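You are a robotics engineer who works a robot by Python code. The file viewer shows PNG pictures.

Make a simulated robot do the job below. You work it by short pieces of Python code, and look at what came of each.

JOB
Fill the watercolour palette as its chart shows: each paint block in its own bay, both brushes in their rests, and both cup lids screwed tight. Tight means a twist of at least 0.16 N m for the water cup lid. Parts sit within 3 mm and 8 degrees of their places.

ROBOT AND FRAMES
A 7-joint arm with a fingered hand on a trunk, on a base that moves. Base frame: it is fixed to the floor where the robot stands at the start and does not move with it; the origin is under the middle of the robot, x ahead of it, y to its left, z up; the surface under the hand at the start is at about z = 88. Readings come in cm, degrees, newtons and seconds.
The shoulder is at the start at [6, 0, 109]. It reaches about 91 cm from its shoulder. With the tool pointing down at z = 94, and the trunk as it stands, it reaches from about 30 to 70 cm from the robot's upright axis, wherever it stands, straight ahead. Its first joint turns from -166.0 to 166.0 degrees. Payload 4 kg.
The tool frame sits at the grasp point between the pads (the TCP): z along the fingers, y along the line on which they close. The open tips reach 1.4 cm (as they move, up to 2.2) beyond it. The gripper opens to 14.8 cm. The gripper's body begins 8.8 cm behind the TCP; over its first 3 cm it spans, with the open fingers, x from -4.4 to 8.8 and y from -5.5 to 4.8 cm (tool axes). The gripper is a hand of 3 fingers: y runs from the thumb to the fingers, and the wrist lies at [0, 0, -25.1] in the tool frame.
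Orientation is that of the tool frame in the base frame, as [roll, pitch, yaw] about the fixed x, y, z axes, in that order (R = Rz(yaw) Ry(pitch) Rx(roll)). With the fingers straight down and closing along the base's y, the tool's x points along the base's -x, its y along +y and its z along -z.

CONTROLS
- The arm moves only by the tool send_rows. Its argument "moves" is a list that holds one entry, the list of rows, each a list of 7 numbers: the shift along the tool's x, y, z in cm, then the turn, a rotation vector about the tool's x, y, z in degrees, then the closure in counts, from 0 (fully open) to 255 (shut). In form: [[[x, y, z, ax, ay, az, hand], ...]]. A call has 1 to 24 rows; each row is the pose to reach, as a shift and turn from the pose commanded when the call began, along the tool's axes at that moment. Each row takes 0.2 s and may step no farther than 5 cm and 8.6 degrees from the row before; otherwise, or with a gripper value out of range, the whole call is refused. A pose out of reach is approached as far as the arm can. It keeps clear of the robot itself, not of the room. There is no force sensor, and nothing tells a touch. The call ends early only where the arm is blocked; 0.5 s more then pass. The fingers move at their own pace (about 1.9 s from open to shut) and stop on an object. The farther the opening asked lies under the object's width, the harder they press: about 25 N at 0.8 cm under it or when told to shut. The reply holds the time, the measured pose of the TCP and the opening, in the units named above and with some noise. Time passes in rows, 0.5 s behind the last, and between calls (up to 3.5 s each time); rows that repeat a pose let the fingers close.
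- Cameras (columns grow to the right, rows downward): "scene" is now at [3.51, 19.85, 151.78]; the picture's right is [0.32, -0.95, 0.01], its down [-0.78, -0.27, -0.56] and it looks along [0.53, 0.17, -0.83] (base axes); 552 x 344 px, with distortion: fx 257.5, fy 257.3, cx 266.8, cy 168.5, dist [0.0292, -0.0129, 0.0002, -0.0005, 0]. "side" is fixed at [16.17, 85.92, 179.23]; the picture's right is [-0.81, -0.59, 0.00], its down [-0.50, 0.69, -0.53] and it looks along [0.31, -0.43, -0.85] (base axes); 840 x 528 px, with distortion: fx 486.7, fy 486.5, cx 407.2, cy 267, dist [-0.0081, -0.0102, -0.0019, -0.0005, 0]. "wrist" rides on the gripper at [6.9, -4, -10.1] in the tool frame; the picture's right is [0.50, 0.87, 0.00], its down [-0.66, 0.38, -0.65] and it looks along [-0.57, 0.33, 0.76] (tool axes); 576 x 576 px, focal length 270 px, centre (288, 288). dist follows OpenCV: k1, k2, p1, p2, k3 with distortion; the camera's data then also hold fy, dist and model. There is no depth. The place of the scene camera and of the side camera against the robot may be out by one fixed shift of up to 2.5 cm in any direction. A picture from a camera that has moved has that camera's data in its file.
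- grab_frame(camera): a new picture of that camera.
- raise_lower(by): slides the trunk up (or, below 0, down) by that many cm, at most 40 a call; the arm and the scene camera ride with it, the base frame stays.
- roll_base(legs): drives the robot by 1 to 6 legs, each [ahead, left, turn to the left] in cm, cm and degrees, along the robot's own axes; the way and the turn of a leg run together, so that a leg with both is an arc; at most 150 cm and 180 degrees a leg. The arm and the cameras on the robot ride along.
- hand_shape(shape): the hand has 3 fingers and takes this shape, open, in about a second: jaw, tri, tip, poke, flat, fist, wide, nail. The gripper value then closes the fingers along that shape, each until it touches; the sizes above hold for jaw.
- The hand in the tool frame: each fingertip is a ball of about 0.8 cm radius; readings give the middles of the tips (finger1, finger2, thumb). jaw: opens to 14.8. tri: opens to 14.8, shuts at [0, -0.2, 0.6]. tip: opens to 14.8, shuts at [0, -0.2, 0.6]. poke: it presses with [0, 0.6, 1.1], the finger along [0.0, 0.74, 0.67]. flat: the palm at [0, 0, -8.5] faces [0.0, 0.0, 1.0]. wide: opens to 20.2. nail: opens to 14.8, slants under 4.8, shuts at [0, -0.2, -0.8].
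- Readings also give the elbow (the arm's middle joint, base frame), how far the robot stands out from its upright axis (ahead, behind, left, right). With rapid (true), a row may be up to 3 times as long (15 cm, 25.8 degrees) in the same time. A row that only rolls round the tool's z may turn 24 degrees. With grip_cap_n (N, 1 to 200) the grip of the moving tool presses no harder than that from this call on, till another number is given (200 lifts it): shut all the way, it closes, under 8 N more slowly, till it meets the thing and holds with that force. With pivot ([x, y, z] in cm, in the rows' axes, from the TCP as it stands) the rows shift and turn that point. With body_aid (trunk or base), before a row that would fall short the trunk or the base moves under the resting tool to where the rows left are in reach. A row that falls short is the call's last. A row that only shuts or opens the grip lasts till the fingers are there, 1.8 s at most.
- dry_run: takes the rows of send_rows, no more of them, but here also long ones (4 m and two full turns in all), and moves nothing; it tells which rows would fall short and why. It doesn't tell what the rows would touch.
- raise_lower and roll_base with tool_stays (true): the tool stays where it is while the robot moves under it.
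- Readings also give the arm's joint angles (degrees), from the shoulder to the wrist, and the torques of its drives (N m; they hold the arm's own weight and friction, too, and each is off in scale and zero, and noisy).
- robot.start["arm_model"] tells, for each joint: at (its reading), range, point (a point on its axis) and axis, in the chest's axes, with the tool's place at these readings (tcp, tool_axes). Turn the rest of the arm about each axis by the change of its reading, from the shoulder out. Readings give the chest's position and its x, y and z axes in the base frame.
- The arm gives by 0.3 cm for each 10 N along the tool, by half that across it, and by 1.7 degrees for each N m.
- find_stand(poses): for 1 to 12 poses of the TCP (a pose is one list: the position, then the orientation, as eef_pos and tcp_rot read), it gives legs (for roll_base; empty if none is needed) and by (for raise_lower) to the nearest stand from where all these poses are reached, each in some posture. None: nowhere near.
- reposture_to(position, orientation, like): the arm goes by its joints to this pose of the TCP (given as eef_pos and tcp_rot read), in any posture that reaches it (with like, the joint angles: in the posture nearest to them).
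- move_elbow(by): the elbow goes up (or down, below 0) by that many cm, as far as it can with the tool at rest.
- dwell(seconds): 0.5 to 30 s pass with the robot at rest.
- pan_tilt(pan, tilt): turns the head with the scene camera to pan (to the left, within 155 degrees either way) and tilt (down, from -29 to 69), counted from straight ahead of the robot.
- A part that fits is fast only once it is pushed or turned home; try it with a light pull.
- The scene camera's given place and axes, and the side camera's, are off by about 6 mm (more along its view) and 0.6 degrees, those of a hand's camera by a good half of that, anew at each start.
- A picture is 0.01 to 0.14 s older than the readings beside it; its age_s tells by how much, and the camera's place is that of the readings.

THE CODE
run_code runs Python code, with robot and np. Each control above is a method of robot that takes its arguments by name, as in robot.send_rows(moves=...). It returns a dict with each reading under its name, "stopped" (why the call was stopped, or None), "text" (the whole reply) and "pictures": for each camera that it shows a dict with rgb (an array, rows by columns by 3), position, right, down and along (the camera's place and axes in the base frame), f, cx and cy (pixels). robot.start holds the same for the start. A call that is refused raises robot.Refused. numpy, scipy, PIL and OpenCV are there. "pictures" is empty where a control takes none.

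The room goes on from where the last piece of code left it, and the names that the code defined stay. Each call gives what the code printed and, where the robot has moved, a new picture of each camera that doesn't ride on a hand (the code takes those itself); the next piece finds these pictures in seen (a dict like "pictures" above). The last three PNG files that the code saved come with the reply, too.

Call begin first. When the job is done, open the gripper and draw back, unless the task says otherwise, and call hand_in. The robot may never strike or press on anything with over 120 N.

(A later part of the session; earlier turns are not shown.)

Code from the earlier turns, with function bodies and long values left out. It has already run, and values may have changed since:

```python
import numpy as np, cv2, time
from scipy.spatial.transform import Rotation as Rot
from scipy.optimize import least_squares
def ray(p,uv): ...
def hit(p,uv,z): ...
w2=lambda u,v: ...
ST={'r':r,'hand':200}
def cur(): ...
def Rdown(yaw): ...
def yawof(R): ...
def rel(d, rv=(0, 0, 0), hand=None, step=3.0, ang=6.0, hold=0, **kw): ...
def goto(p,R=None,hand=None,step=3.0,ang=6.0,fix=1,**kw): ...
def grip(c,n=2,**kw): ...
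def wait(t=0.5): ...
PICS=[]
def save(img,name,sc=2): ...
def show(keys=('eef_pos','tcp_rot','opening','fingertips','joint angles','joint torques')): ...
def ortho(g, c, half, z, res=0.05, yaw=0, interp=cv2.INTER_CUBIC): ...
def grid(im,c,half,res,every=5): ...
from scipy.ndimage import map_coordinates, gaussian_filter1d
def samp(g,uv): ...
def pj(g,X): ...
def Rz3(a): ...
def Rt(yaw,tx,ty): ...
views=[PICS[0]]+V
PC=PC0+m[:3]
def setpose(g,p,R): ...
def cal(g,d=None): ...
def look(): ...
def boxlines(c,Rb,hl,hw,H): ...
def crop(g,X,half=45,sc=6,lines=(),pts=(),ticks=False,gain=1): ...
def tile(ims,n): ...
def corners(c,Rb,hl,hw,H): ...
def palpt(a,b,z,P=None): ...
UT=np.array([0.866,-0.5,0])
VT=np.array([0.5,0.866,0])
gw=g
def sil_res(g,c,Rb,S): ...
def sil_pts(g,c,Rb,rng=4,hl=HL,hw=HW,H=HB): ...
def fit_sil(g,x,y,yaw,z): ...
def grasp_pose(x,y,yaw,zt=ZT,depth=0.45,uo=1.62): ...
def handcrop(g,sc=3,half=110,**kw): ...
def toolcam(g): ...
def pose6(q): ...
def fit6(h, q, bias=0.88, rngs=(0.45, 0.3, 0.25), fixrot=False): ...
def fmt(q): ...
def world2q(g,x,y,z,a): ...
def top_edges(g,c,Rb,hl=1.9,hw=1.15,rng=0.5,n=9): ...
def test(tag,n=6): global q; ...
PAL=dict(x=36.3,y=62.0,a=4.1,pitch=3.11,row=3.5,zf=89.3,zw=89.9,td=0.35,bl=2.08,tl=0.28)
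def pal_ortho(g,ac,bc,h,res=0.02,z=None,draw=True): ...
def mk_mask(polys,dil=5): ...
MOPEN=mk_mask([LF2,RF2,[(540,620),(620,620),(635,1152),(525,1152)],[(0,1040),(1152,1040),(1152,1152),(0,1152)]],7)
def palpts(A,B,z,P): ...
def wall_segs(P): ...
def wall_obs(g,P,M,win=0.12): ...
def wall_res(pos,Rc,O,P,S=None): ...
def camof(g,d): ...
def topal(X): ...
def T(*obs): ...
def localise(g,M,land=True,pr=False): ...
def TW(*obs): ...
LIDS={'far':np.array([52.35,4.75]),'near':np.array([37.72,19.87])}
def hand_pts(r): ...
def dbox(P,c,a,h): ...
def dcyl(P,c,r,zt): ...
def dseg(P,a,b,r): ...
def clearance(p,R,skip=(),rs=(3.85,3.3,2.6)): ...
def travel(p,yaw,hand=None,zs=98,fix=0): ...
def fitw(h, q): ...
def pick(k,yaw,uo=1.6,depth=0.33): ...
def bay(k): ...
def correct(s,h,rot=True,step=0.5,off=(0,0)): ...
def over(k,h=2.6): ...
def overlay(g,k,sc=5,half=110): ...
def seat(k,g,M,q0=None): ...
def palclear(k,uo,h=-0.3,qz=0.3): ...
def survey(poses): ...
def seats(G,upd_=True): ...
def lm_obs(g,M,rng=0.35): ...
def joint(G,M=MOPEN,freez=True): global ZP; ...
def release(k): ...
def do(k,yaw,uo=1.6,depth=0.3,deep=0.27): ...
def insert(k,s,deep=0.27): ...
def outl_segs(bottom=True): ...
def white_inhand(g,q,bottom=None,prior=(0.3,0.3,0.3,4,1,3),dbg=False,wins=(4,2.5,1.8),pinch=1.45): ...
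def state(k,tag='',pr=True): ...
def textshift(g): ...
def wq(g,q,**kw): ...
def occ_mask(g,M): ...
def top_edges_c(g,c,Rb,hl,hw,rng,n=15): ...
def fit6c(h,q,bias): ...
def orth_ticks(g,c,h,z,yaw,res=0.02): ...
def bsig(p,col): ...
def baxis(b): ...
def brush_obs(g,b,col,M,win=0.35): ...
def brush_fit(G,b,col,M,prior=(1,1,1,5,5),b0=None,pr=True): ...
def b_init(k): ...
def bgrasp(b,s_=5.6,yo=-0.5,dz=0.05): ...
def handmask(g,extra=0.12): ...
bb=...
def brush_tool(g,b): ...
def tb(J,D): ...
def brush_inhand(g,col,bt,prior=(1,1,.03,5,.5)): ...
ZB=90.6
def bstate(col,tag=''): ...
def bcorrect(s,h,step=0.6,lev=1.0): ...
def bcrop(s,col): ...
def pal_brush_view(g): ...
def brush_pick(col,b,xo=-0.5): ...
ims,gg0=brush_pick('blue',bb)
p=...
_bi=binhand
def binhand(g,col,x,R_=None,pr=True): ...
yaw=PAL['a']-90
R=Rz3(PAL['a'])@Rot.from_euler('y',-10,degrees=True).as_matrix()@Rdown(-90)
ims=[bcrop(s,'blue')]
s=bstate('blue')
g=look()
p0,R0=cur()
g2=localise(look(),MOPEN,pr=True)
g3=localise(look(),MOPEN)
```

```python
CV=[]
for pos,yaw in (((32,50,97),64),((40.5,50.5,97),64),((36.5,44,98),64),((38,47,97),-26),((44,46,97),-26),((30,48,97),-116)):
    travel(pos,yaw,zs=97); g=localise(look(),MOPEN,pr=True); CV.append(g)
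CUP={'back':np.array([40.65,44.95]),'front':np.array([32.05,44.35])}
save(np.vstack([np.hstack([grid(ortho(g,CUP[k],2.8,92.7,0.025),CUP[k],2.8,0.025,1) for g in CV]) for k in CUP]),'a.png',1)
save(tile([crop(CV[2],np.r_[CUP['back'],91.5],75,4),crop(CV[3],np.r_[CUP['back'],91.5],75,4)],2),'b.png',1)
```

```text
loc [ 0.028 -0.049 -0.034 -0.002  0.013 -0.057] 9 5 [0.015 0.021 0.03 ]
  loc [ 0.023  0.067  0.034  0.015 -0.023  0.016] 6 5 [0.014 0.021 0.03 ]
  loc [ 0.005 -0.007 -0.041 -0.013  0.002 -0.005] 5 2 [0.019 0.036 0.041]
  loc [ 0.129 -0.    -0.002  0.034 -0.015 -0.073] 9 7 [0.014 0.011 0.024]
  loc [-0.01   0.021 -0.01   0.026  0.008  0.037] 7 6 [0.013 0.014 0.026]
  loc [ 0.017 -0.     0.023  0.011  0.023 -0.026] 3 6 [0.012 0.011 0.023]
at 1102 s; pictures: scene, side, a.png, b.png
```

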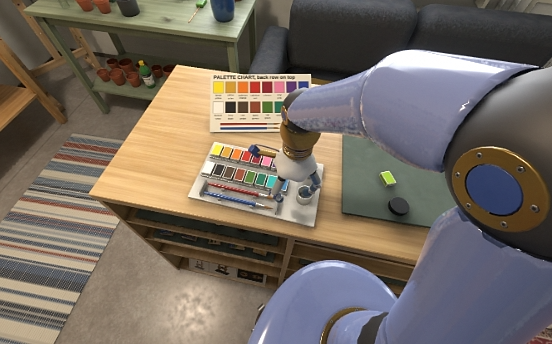

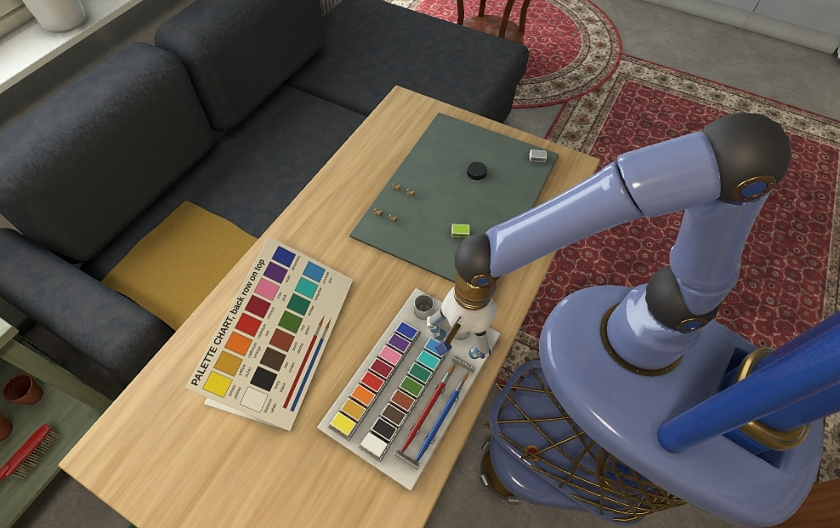

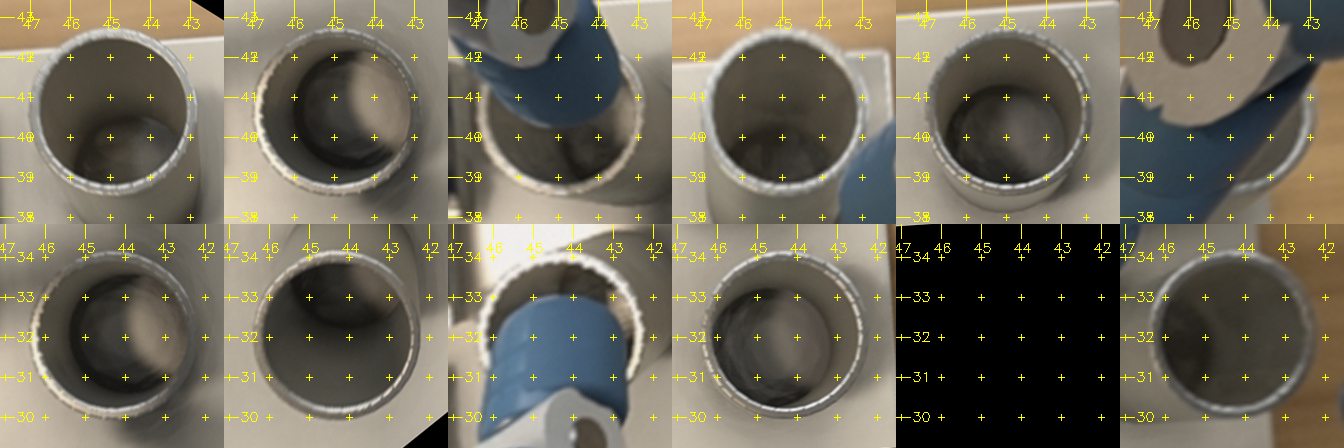

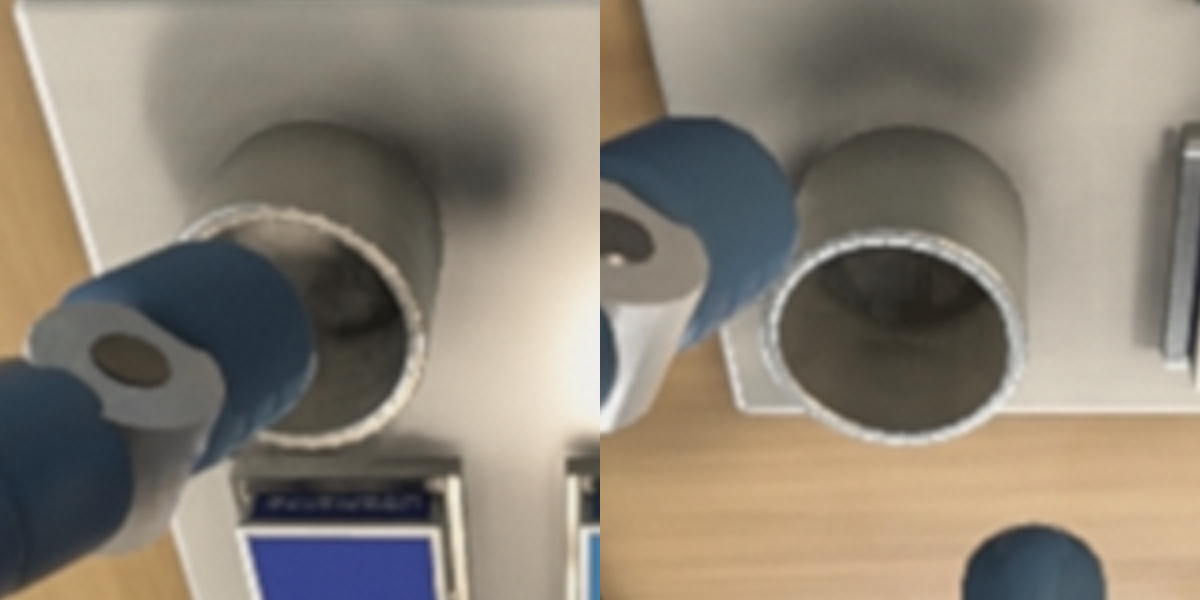

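```python
def ring_obs(g,c,r,M,win=0.2,pol=1,Rc=np.eye(3),thr=0.02,n=72,ang=None):
    out=[]; ts=np.arange(-win-.08,win+.081,0.01)
    for a in (np.linspace(0,2*np.pi,n,endpoint=False) if ang is None else ang):
        aa=a+np.linspace(-.04,.04,5); E=np.stack([np.cos(aa),np.sin(aa),0*aa],-1)@Rc.T; X=c+E[:,None,:]*(r+ts)[None,:,None]
        if ((X-g['position'])@g['along']).min()<3: continue
        uv=pj(g,X); ui=np.round(uv).astype(int)
        if ui.min()<2 or ui.max()>573 or M[ui[...,1],ui[...,0]].any(): continue
        pxs=np.linalg.norm(uv[2,-1]-uv[2,0])/(ts[-1]-ts[0]); P=np.log(samp(g,uv).mean(0)+15); dd=gaussian_filter1d(P,2.5,axis=0,order=1)*100/pxs
        d=np.linalg.norm(dd,axis=1)/1.73 if pol==0 else pol*dd.mean(1)
        pk=[j for j in range(8,len(d)-8) if d[j]>=d[j-1] and d[j]>d[j+1] and d[j]>thr]
        if pk:
            j=max(pk,key=lambda j:d[j]*np.exp(-(ts[j]/win)**2/2)); out.append(np.r_[uv[2,j],pxs])
    return np.array(out).reshape(-1,3)
CUP3={}
for k in CUP:
    x=np.r_[CUP[k],92.7,1.8,0.5]
    for win in (0.2,0.12):
        OO=[ring_obs(g,x[:3],x[3]-.03,MOPEN,win) for g in CV]
        o=least_squares(lambda x:np.r_[np.concatenate([(np.linalg.norm(hit(g,O[:,:2],x[2])[:,:2]-x[:2],axis=1)-x[3]+x[4]/O[:,2])/0.03 for g,O in zip(CV,OO) if len(O)]),(x[4]-.6)*10],x,loss='soft_l1'); x=o.x
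    print(k,x,topal(x[:3]),np.median(abs(o.fun))*.03,[len(O) for O in OO]); CUP3[k]=x[:3]
LV=[]
for pos,yaw in (((45,20,96),-30),((38,27,96),60),((38.5,20,96),60)):
    travel(pos,yaw,zs=98); LV.append(look())
c=LIDS['near']
save((255*(np.hstack([grid(ortho(g,c,3.3,90.4,0.015),c,3.3,0.015,1) for g in LV])/255.)**.6).astype(np.uint8),'a.png',1)
save(crop(LV[2],np.r_[c,90],75,7,gain=1.6,ticks=True),'b.png',1); show()
```

```text
back [40.678 44.939 92.692  1.871  0.852] [  3.241 -17.294  92.692] 0.013285382087422758 [72, 67, 22, 57, 69, 0]
front [32.097 44.337 92.729  1.876  1.065] [ -5.361 -17.286  92.729] 0.013980030042287829 [67, 72, 12, 72, 0, 64]
{'eef_pos': [38.44, 20.08, 95.94], 'tcp_rot': [-179.8, -0.1, -119.9], 'opening': 5.81, 'fingertips': [[3.35, 1.92, 0.59], [-3.2, 1.88, 0.63], [-0.05, -3.78, 0.55]], 'joint angles': [18.6, 14.3, 10.6, 120.6, -2.9, 45.7, -156.8], 'joint torques': [-0.35, -11.02, -0.65, -5.8, -0.02, -0.05, 0.03]}
at 1116 s; pictures: scene, side, a.png, b.png
```

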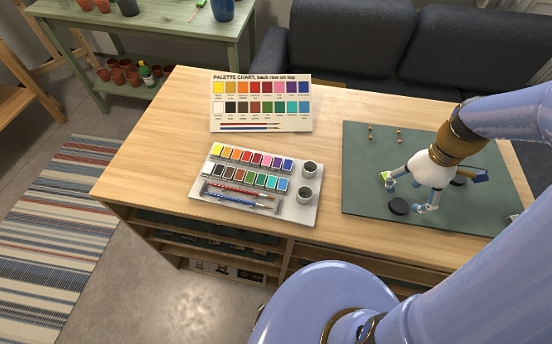

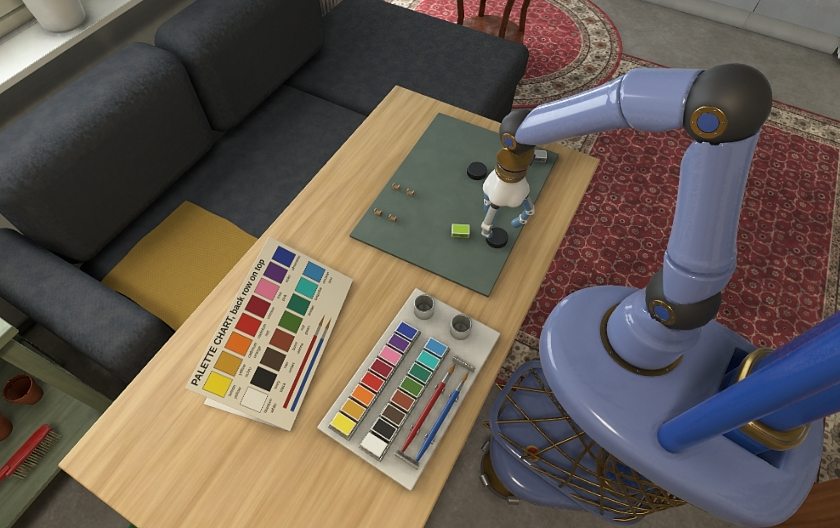

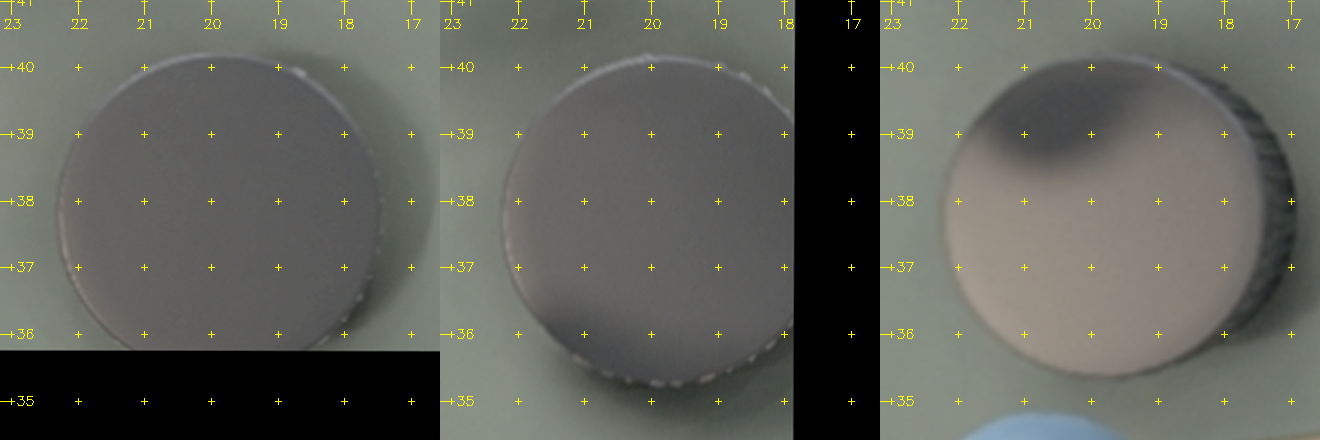

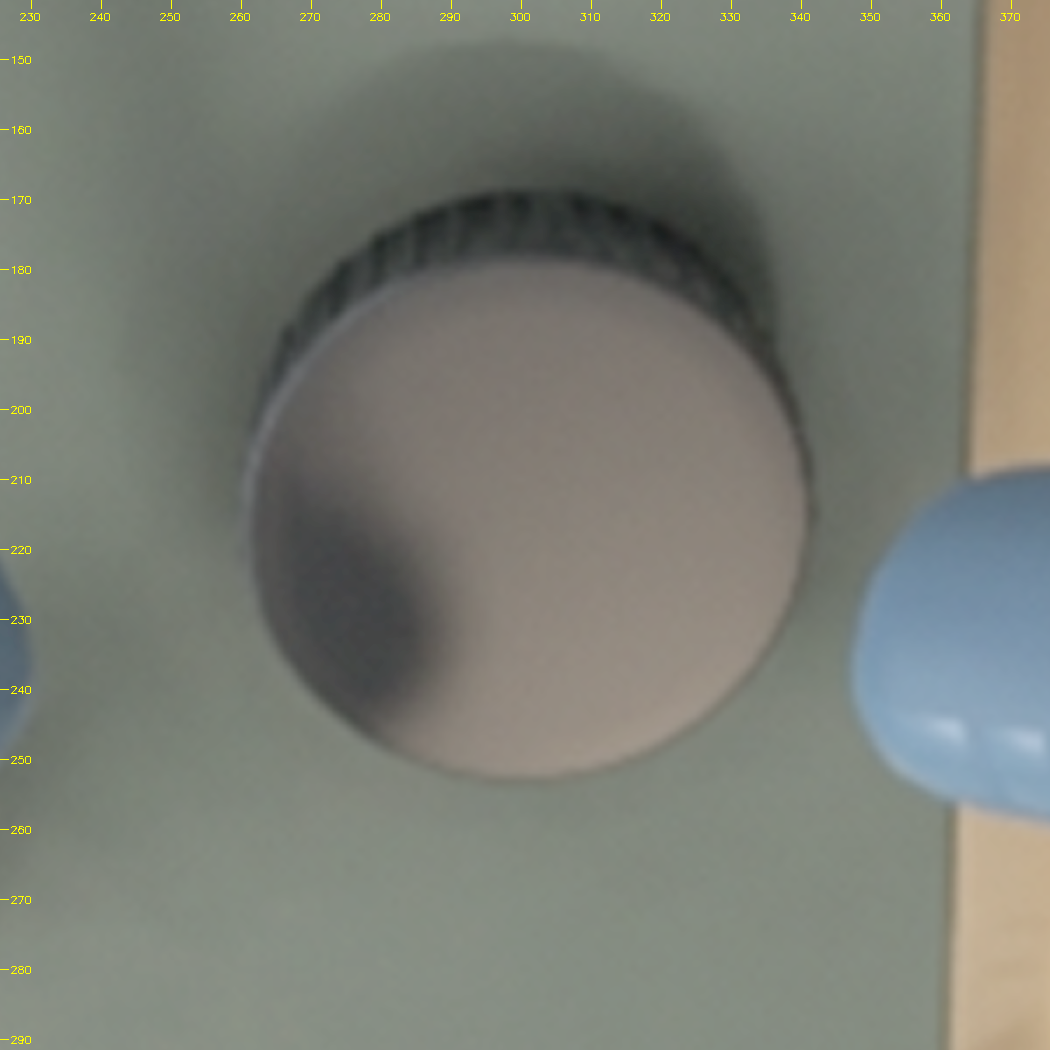

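```python
print('mat corners'); TW((views[0],w2(290,585)),(gw,w2(182,328)),(views[3],w2(763,711))); TW((views[0],w2(753,706)),(views[1],w2(748,727)),(views[5],w2(865,629)),(gw,w2(780,826)))
def circ(c,r,n=24,Rc=np.eye(3)): a=np.linspace(0,2*np.pi,n,endpoint=False); return list(c+r*np.stack([np.cos(a),np.sin(a),0*a],-1)@Rc.T)
travel((33,13,95),30,zs=95); LV.append(look()); 
x=np.r_[37.76,19.85,90.4,2.42]; Gs=LV+[views[1],views[8],views[9]]
for win in (0.15,0.1):
    OO=[ring_obs(g,x[:3],x[3],handmask(g),win,pol=0) for g in Gs]
    o=least_squares(lambda x:np.concatenate([(np.linalg.norm(hit(g,O[:,:2],x[2])[:,:2]-x[:2],axis=1)-x[3])/0.03 for g,O in zip(Gs,OO) if len(O)]),x,loss='soft_l1'); x=o.x
print(x,[len(O) for O in OO],np.median(abs(o.fun))*.03); LN=x
save(tile([crop(g,x[:3]-[0,0,.6],55,6,gain=1.8,pts=circ(x[:3],x[3])+circ(x[:3]-[0,0,1.35],x[3])) for g in (LV[2],LV[3])],2),'a.png',1)
```

```text
mat corners
[73.15 -8.69 88.52] [[-0.3, 1.1], [-0.7, 1.0], [-1.4, -1.2]]
[65.98 38.7  88.76] [[0.6, 1.0], [-0.6, -0.4], [-0.6, -1.3], [-0.1, 0.2]]
[37.752 19.84  90.39   2.425] [54, 55, 72, 52, 61, 72, 72] 0.03432375952304678
at 1118 s; pictures: scene, side, a.png
```

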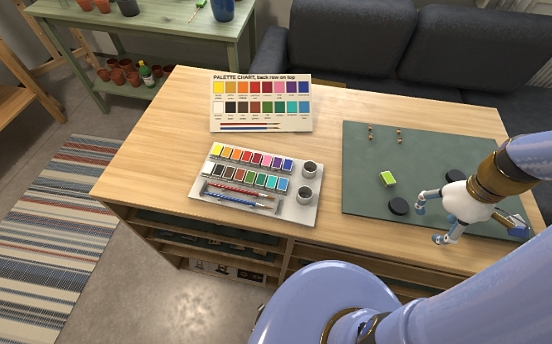

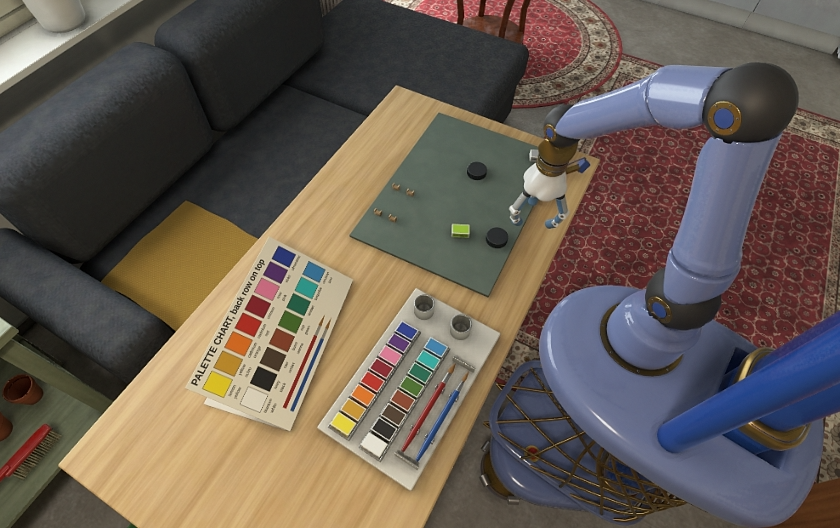

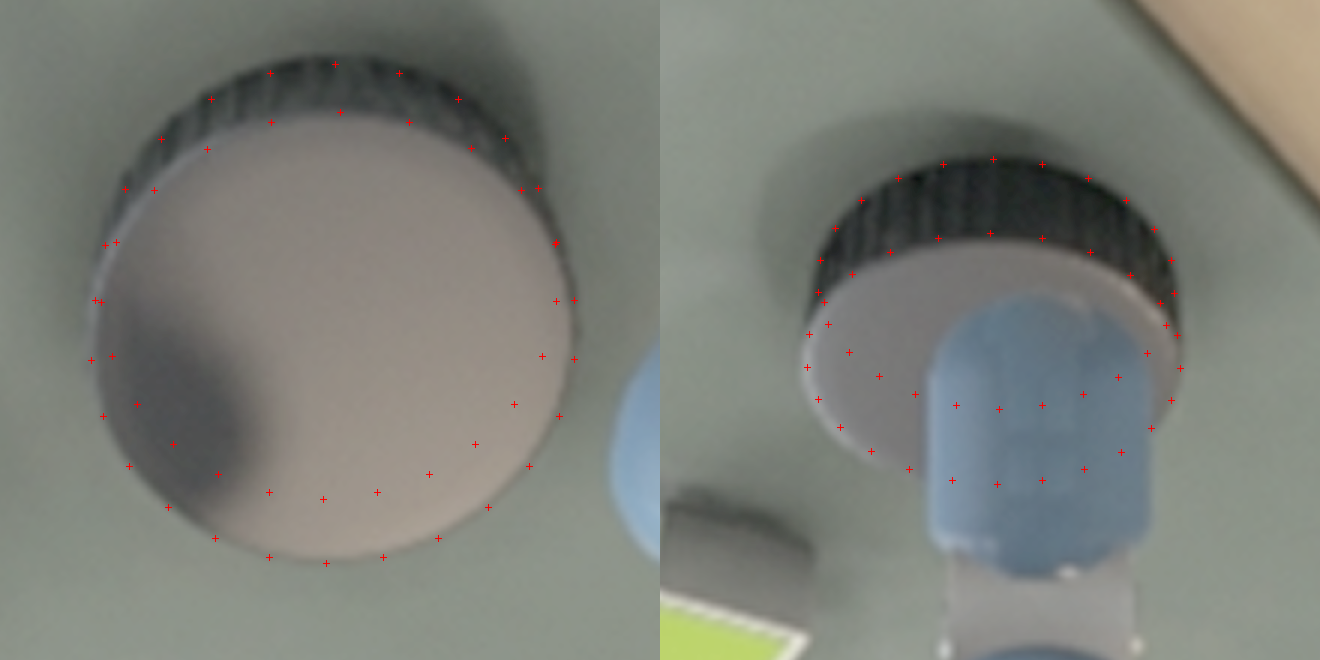

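```python
RL=2.42
def lid_fit(g,c,fixz=True,pr=True,tilt=False):
    # top circle in the tool frame
    h=toolcam(g); M=handmask(g); c0=np.array(c,float); x=np.r_[c0,0,0]
    for win in (0.3,0.15,0.1):
        Rc=Rot.from_rotvec(np.radians([x[3],x[4],0])).as_matrix(); O=ring_obs(h,x[:3],RL,M,win,pol=0,Rc=Rc,thr=0.015); d=ray(h,O[:,:2])
        def res(x):
            n=Rot.from_rotvec(np.radians([x[3],x[4],0])).as_matrix()[:,2]; X=PC+d*(((x[:3]-PC)@n)/(d@n))[:,None]
            return np.r_[(np.linalg.norm(X-x[:3],axis=1)-RL)/0.03,(x[2]-c0[2])/(0.01 if fixz else 0.3),x[3:]/(2 if tilt else 0.01)]
        o=least_squares(res,x,loss='cauchy'); x=o.x
    if pr: print('lid in tool',x.round(3),len(O),round(np.median(abs(o.fun))*.03,3))
    return x
def lidcrop(g,x,sc=4,half=85): return crop(toolcam(g),(289,262),half,sc,gain=1.5,pts=circ(x[:3],RL,24,Rot.from_rotvec(np.radians([x[3],x[4],0])).as_matrix()))
def lid_pick(name,yaw,cap=6):
    c=np.r_[LIDS[name],90.39]; p=c+[0,0,0.15]; R=Rdown(yaw); sv=LIDS.pop(name); print(clearance(p,R,rs=(3.9,3.2))); 
    travel(p+[0,0,2.5],yaw,hand=150); g=look(); x=lid_fit(g,g['tR'].T@(c-g['tp'])); tgt=np.array([0,0,0.15]); assert np.abs(x[:2]).max()<0.5
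    rel(x[:3]-tgt,step=0.7); g=look(); x=lid_fit(g,g['tR'].T@(c-g['tp'])); ims=[lidcrop(g,x)]
    if np.linalg.norm(x[:3]-tgt)>0.13: rel(x[:3]-tgt); g=look(); x=lid_fit(g,g['tR'].T@(c-g['tp']))
    grip(192,n=3,grip_cap_n=cap); wait(1); g=look(); x=lid_fit(g,x[:3]); show(('opening','fingertips','joint torques'))
    rel([0,0,-3],step=0.8); g=look(); x=lid_fit(g,x[:3]); lid_fit(g,x[:3],False,tilt=True); ims.append(lidcrop(g,x)); show(('opening','fingertips'))
    return x,ims
LIDS['near']=LN[:2]
xl,ims=lid_pick('near',30); save(tile(ims,2),'a.png',1)
```

```text
(np.float64(2.13), 'lime')
lid in tool [-0.005 -0.187  2.615  0.     0.   ] 72 0.009
lid in tool [ 0.043 -0.02   0.082  0.     0.   ] 65 0.01
lid in tool [-0.016  0.011 -0.007  0.     0.   ] 42 0.01
{'opening': 4.49, 'fingertips': [[2.63, 1.51, 0.53], [-2.51, 1.53, 0.5], [-0.03, -2.91, 0.59]], 'joint torques': [-0.37, -11.63, -0.71, -5.1, -0.02, -0.05, 0.02]}
lid in tool [-0.026  0.024 -0.007  0.     0.   ] 42 0.009
lid in tool [ 0.096 -0.004 -0.149  1.98   1.126] 41 0.005
{'opening': 4.49, 'fingertips': [[2.63, 1.51, 0.53], [-2.51, 1.53, 0.5], [-0.03, -2.91, 0.59]]}
at 1128 s; pictures: scene, side, a.png
```

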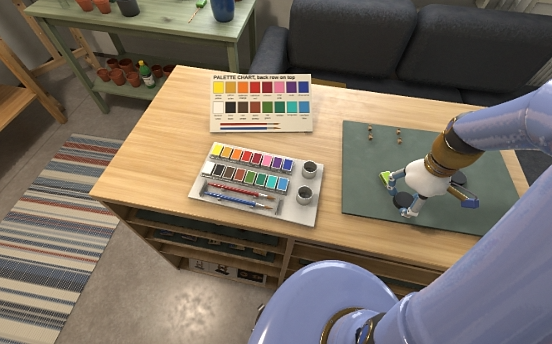

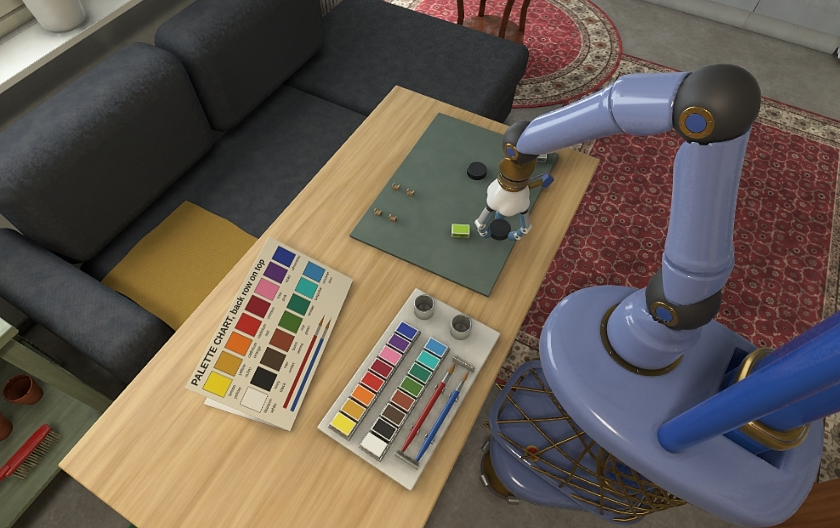

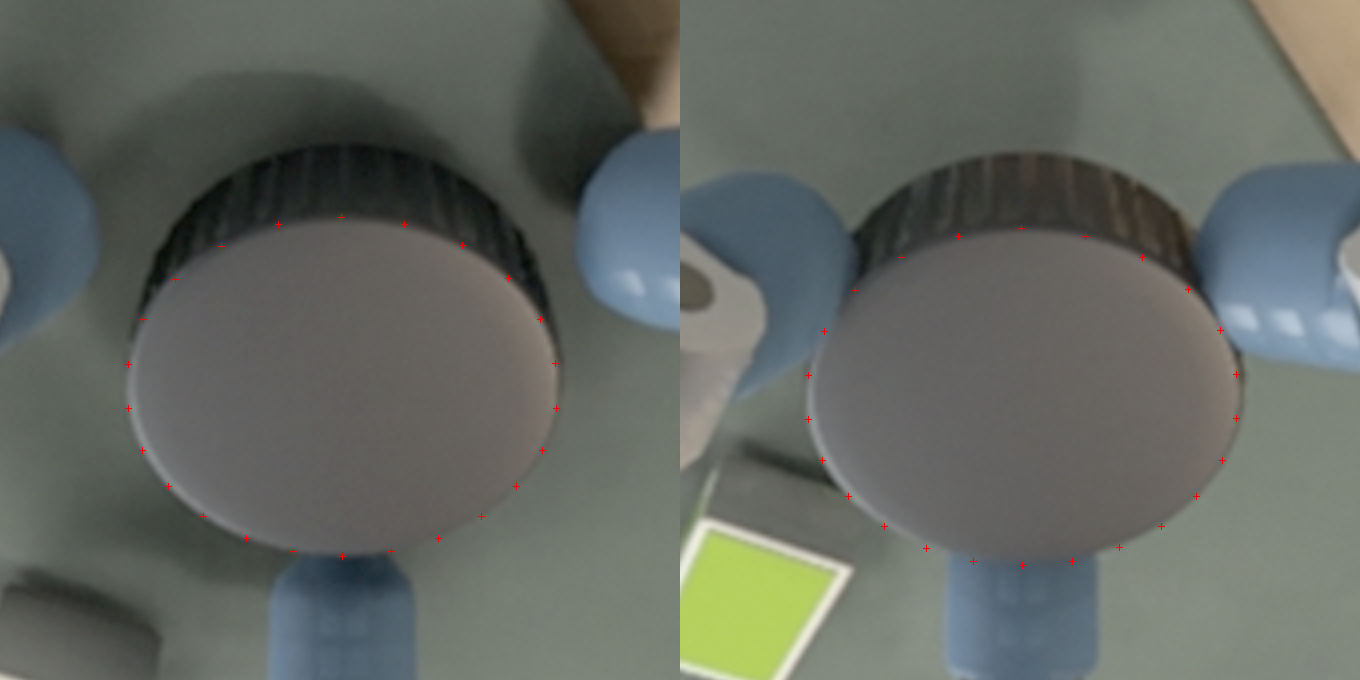

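```python
HLID=1.45
def lidmask(g,x):
    M=handmask(g); h=toolcam(g); cv2.fillConvexPoly(M,cv2.convexHull(np.round(pj(h,np.array(circ(x[:3],RL+.15)+circ(x[:3]+[0,0,HLID],RL+.15)))).astype(np.int32)),1); return M
def torq(n=3):
    Tq=[wait(0.5)['joint torques'] for i in range(n)]; return np.mean(Tq,0)
def lstate(cup,tag='',n=1):
    tq=torq(n); g=look(); tq=(tq*n+ST['r']['joint torques'])/(n+1); x=lid_fit(g,ST['xl'][:3],pr=False); localise(g,lidmask(g,x))
    top=g['tp']+g['tR']@ST['xl'][:3]; bot=top+g['tR']@[0,0,1.0]; e=np.r_[bot[:2],top[2]]-CUP3[cup]
    tilt=np.degrees(np.arcsin(g['tR'][:2,2])); sh=x[:2]-ST['xl'][:2]
    print('%-5s e %s tilt %s | lid shift u %.3f v %.3f | tq %s | q7 %.0f lm %d sd %.2f | tipz %s'%(tag,e.round(2),tilt.round(1),sh@UT[:2],sh@VT[:2],tq[[1,3,5,6]].round(3),ST['r']['joint angles'][6],g['loc']['lm'],g['loc']['sd'][:2].max(),np.array(ST['r']['fingertips'])[:,2]))
    return dict(g=g,e=e,x=x,tq=tq)
def lcorrect(s,h,gain=1.0,lev=False,step=0.5):
    g=s['g']; d=g['tR'].T@(np.r_[-s['e'][:2]*gain,h-s['e'][2]]); rv=np.zeros(3)
    if lev: rv=np.degrees(Rot.from_matrix(g['tR'].T@Rdown(yawof(g['tR']))).as_rotvec())
    return rel(d,rv,step=step)
ST['xl']=xl.copy(); cup='back'
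travel(CUP3[cup]+[0,0,HLID+2],100,zs=99); show(); print([l for l in ST['r']['text'].split('\n') if 'allow' in l])
s=lstate(cup); lcorrect(s,HLID+0.7,lev=True); s=lstate(cup); lcorrect(s,HLID+0.3); s=lstate(cup)
save(s['g']['rgb'],'a.png')
```

```text
{'eef_pos': [40.73, 44.94, 95.92], 'tcp_rot': [179.6, 0.2, -79.6], 'opening': 4.46, 'fingertips': [[2.53, 1.49, 0.49], [-2.61, 1.41, 0.66], [-0.03, -2.91, 0.59]], 'joint angles': [-5.1, 24.4, 25.4, 107.3, -11.7, 51.4, -155.0], 'joint torques': [-0.09, -13.34, 0.49, -5.81, 0.01, -0.14, 0.02]}
["joints allow a turn about the tool's z of: [360.0, -60.0]"]
      e [ 0.06 -0.03  3.24] tilt [-0.4  0.2] | lid shift u -0.218 v -0.000 | tq [-13.145  -6.055  -0.055   0.015] | q7 -155 lm 3 sd 0.03 | tipz [0.52 0.67 0.59]
      e [ 0.07 -0.02  2.25] tilt [-0.1 -0.4] | lid shift u -0.196 v -0.023 | tq [-13.335  -5.95   -0.045   0.04 ] | q7 -154 lm 4 sd 0.03 | tipz [0.48 0.68 0.63]
      e [-0.07 -0.04  1.83] tilt [-0.1 -0.4] | lid shift u -0.197 v -0.025 | tq [-13.31   -5.98   -0.065   0.01 ] | q7 -153 lm 4 sd 0.03 | tipz [0.52 0.68 0.63]
at 1137 s; pictures: scene, side, a.png
```

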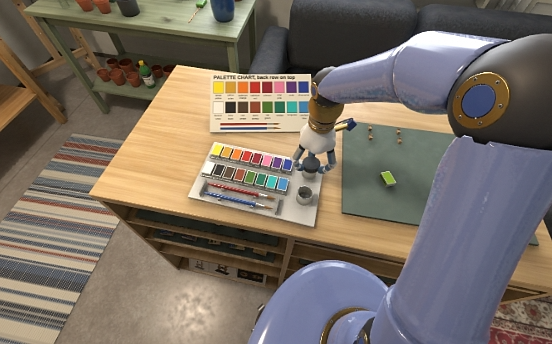

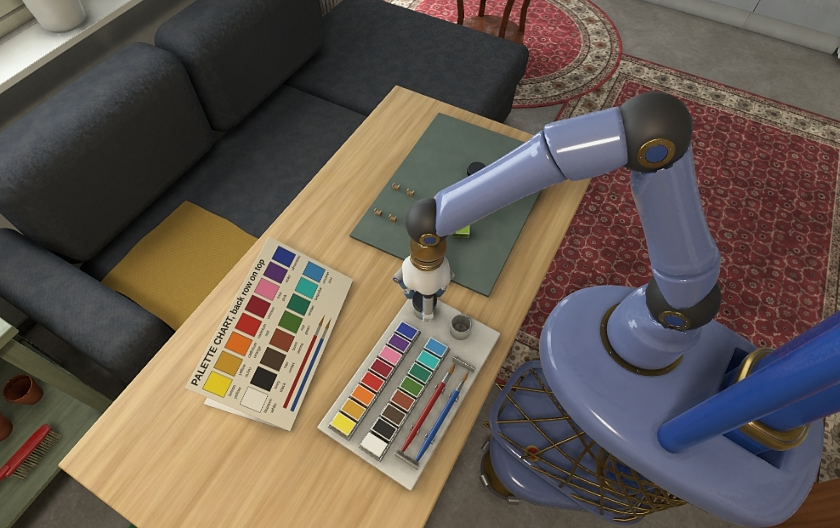

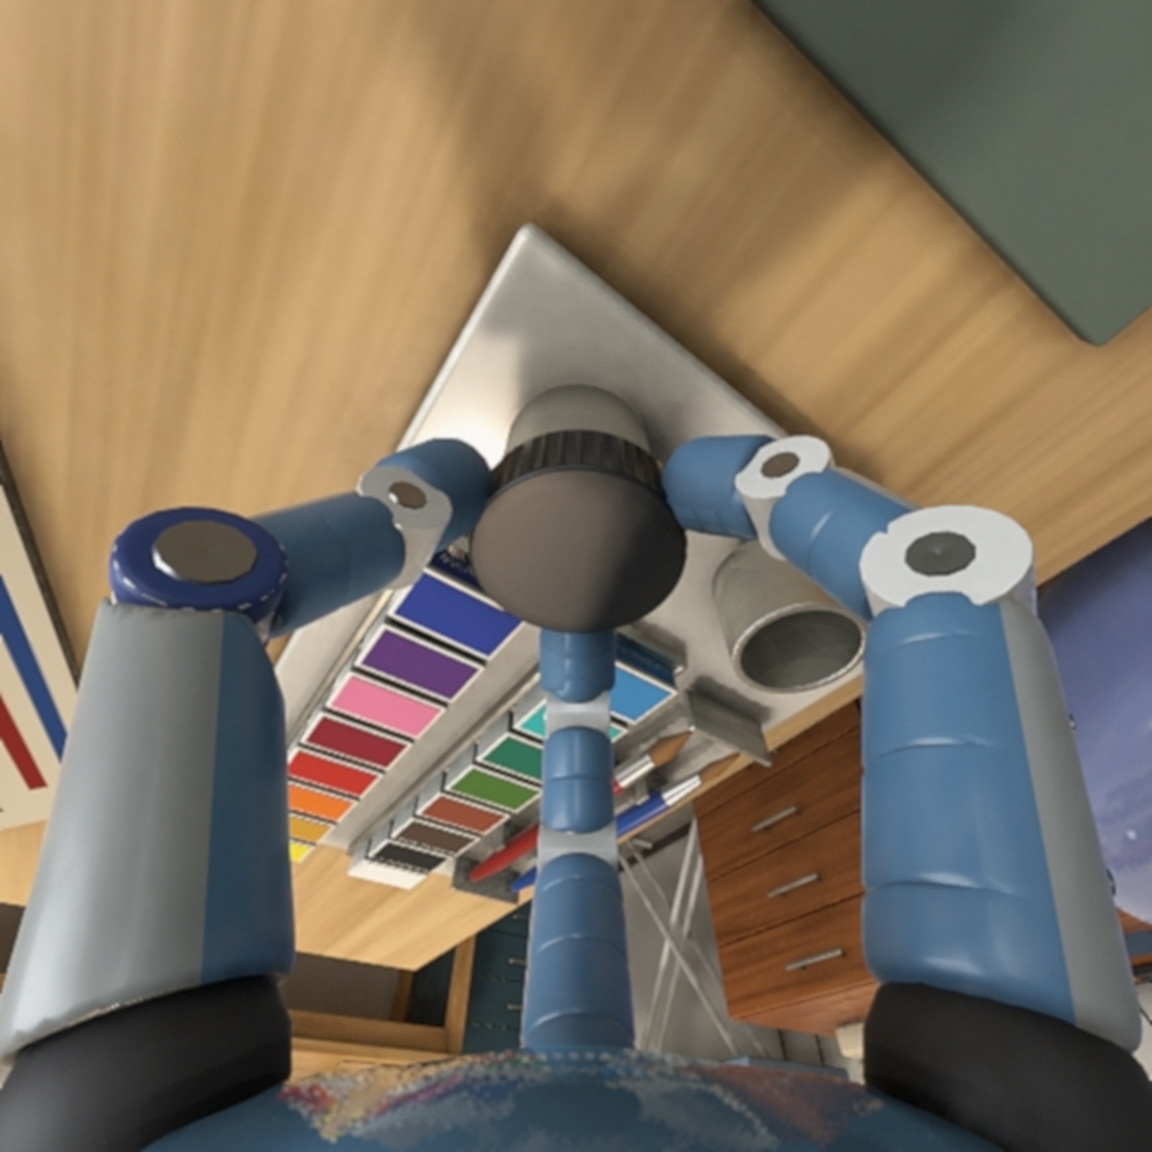

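```python
gA=[gg for gg in PICS if gg['r']['opening']==4.49][-1]; gB=s['g']
xA=lid_fit(gA,xl[:3],False,tilt=True); xB=lid_fit(gB,s['x'][:3],False,tilt=True); xB2=lid_fit(gB,s['x'][:3])
print([gg['r']['fingertips'] for gg in (gA,gB)])
save(tile([crop(toolcam(gg),(289,262),80,4,gain=1.6,ticks=True,pts=circ(x[:3],RL)+circ(x[:3]+[0,0,HLID],RL)) for gg,x in ((gA,xl),(gB,xl),(gB,xB2))],2),'a.png',1)
```

```text
lid in tool [ 0.096 -0.004 -0.149  1.98   1.126] 41 0.005
lid in tool [-0.106  0.036  0.125  0.66   2.002] 43 0.009
lid in tool [-0.21   0.102  0.27   0.     0.001] 43 0.015
[[[2.63, 1.51, 0.53], [-2.51, 1.53, 0.5], [-0.03, -2.91, 0.59]], [[2.6, 1.57, 0.52], [-2.61, 1.35, 0.68], [0.04, -3.0, 0.63]]]
at 1137 s; pictures: a.png
```

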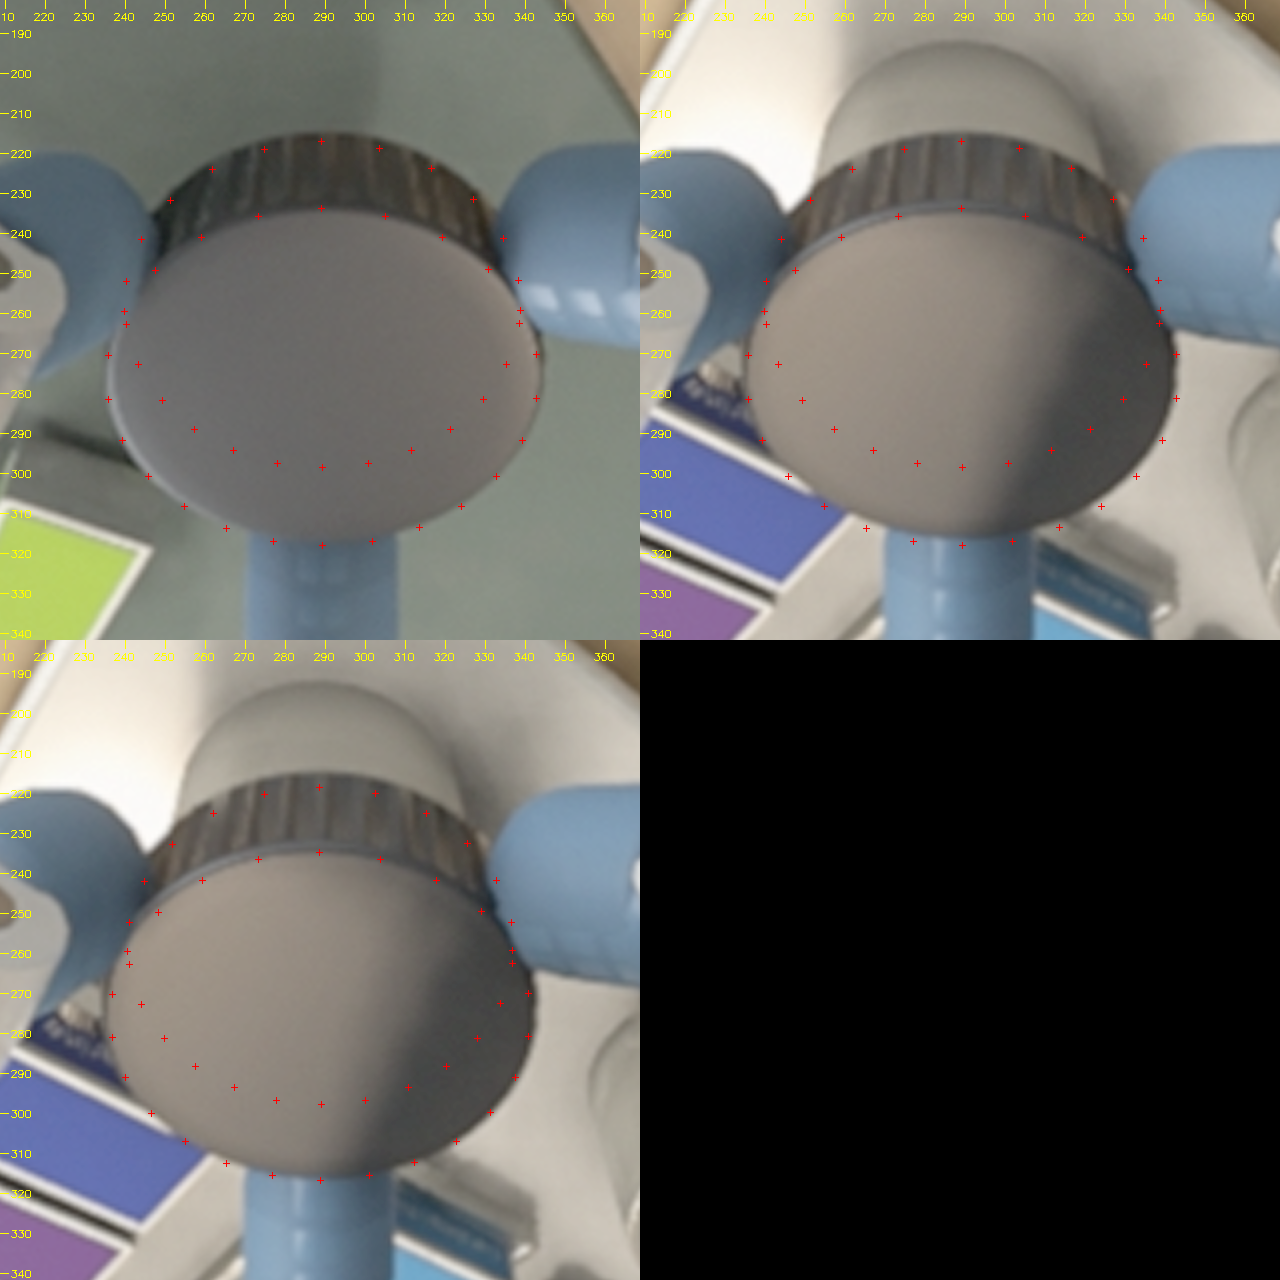

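```python
def lid_fit(g,c,fixz=True,pr=True,tilt=False):
    h=toolcam(g); M=handmask(g); c0=np.array(c,float); x=c0[:2].copy()
    for win in (0.3,0.15,0.1):
        O=ring_obs(h,np.r_[x,c0[2]],RL,M,win,pol=0,thr=0.015); X=hit(h,O[:,:2],c0[2])[:,:2]
        o=least_squares(lambda x:(np.linalg.norm(X-x,axis=1)-RL)/0.04,x,loss='soft_l1'); x=o.x
    x=np.r_[x,c0[2],0,0]
    if pr: print('lid in tool',x.round(3),len(O),round(np.median(abs(o.fun))*.04,3))
    return x
ST['xl']=lid_fit(gB,xl[:3]); ST['xl'][:2]=(ST['xl'][:2]+xl[:2])/2
s=lstate(cup); ims=[]
for h in (1.6,1.35,1.1,0.9):
    lcorrect(s,h,0.7); s=lstate(cup,str(h),2); ims.append(crop(s['g'],(289,250),75,4,gain=1.4))
    if abs((s['x'][:2]-ST['xl'][:2])@UT[:2])>0.1: break
save(tile(ims,2),'a.png',1)
```

```text
lid in tool [ 0.042 -0.067 -0.007  0.     0.   ] 41 0.014
      e [-0.02 -0.07  1.83] tilt [-0.1 -0.4] | lid shift u 0.036 v -0.015 | tq [-13.205  -5.925  -0.055   0.015] | q7 -153 lm 4 sd 0.03 | tipz [0.52 0.63 0.63]
1.6   e [-0.01 -0.01  1.55] tilt [-0.1 -0.4] | lid shift u -0.044 v -0.042 | tq [-13.23   -5.893  -0.05    0.023] | q7 -153 lm 4 sd 0.03 | tipz [0.5  0.57 0.63]
1.35  e [-0.01  0.09  1.33] tilt [-0.1 -0.3] | lid shift u -0.015 v -0.032 | tq [-13.36   -5.877  -0.053   0.02 ] | q7 -153 lm 4 sd 0.03 | tipz [0.51 0.53 0.5 ]
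1.1   e [0.01 0.03 1.02] tilt [-0.2 -0.4] | lid shift u -0.041 v 0.027 | tq [-14.52   -7.467  -0.613   0.013] | q7 -153 lm 4 sd 0.03 | tipz [0.51 0.54 0.52]
0.9   e [0.01 0.02 1.02] tilt [-0.2 -0.3] | lid shift u -0.073 v 0.022 | tq [-14.037  -6.857  -0.367   0.013] | q7 -153 lm 4 sd 0.03 | tipz [0.51 0.5  0.52]
at 1146 s; pictures: scene, side, a.png
```

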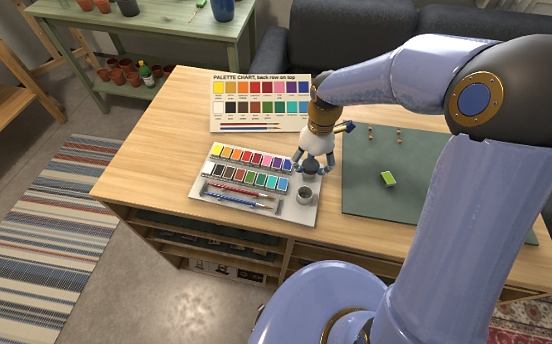

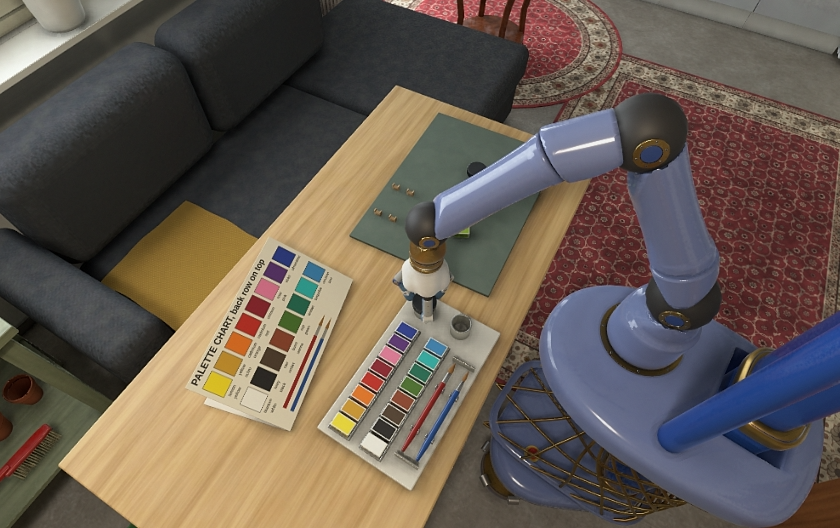

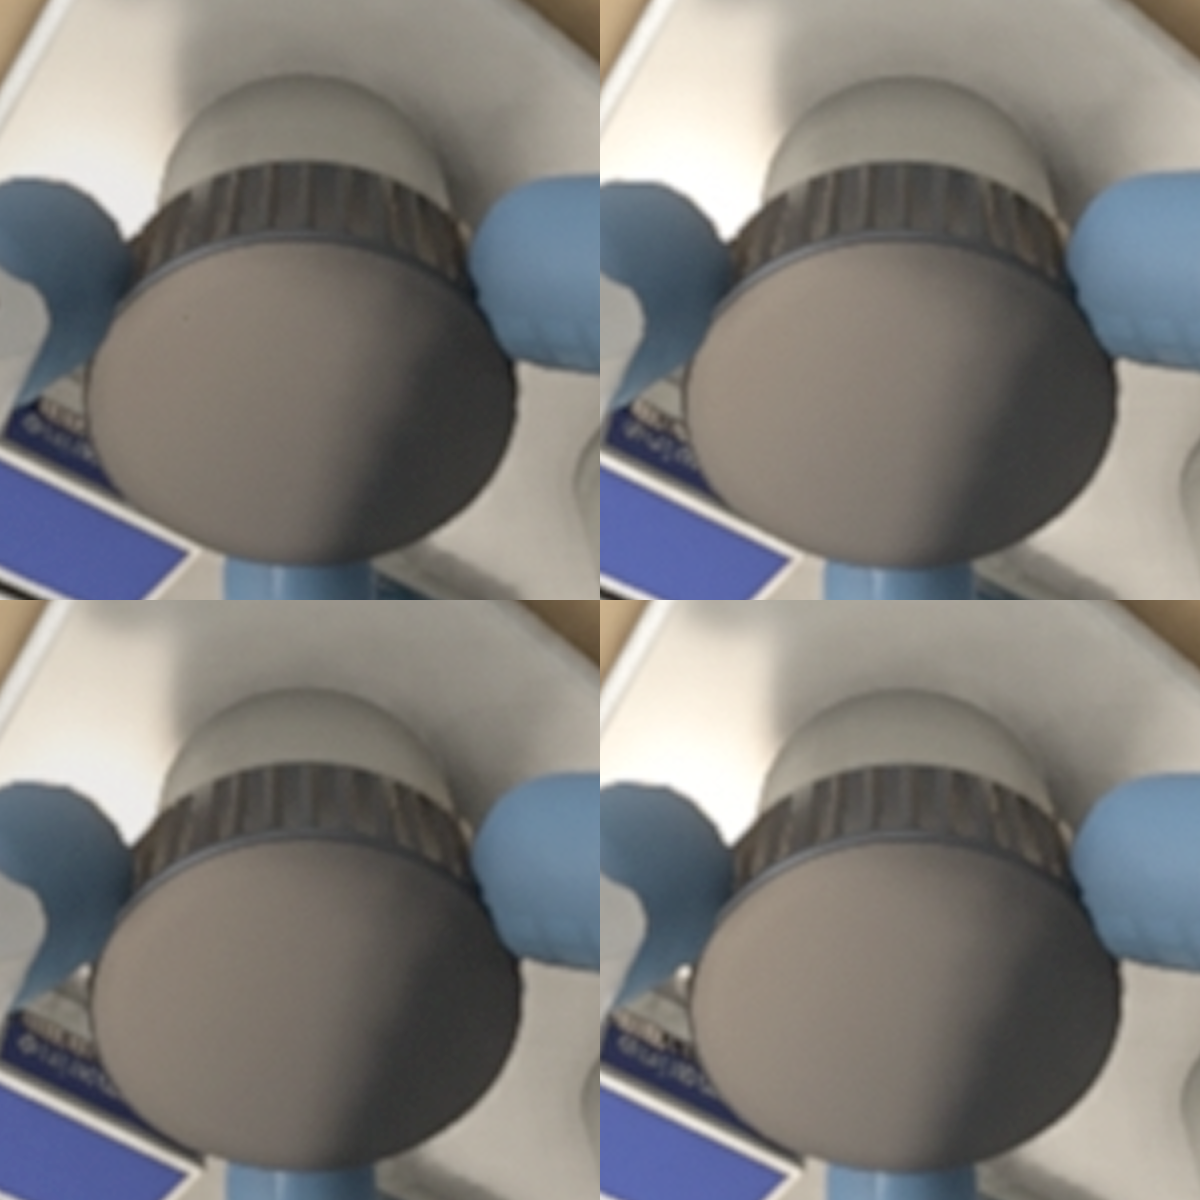

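```python
import inspect
print(ST.keys()); print(ST['yaw'], ST['xl'])
s=lstate(cup,'c0',6)
print(s.keys() if isinstance(s,dict) else s)
```

```text
dict_keys(['r', 'hand', 'yaw', 'q', 'steppol', 'bt0', 'bmid', 'bx', 'xl'])
100.0 [ 0.008 -0.022 -0.007  0.     0.   ]
c0    e [0.01 0.01 1.02] tilt [-0.2 -0.3] | lid shift u -0.069 v 0.020 | tq [-14.044  -6.857  -0.354   0.011] | q7 -153 lm 4 sd 0.03 | tipz [0.51 0.5  0.52]
dict_keys(['g', 'e', 'x', 'tq'])
at 1150 s; pictures: scene, side
```

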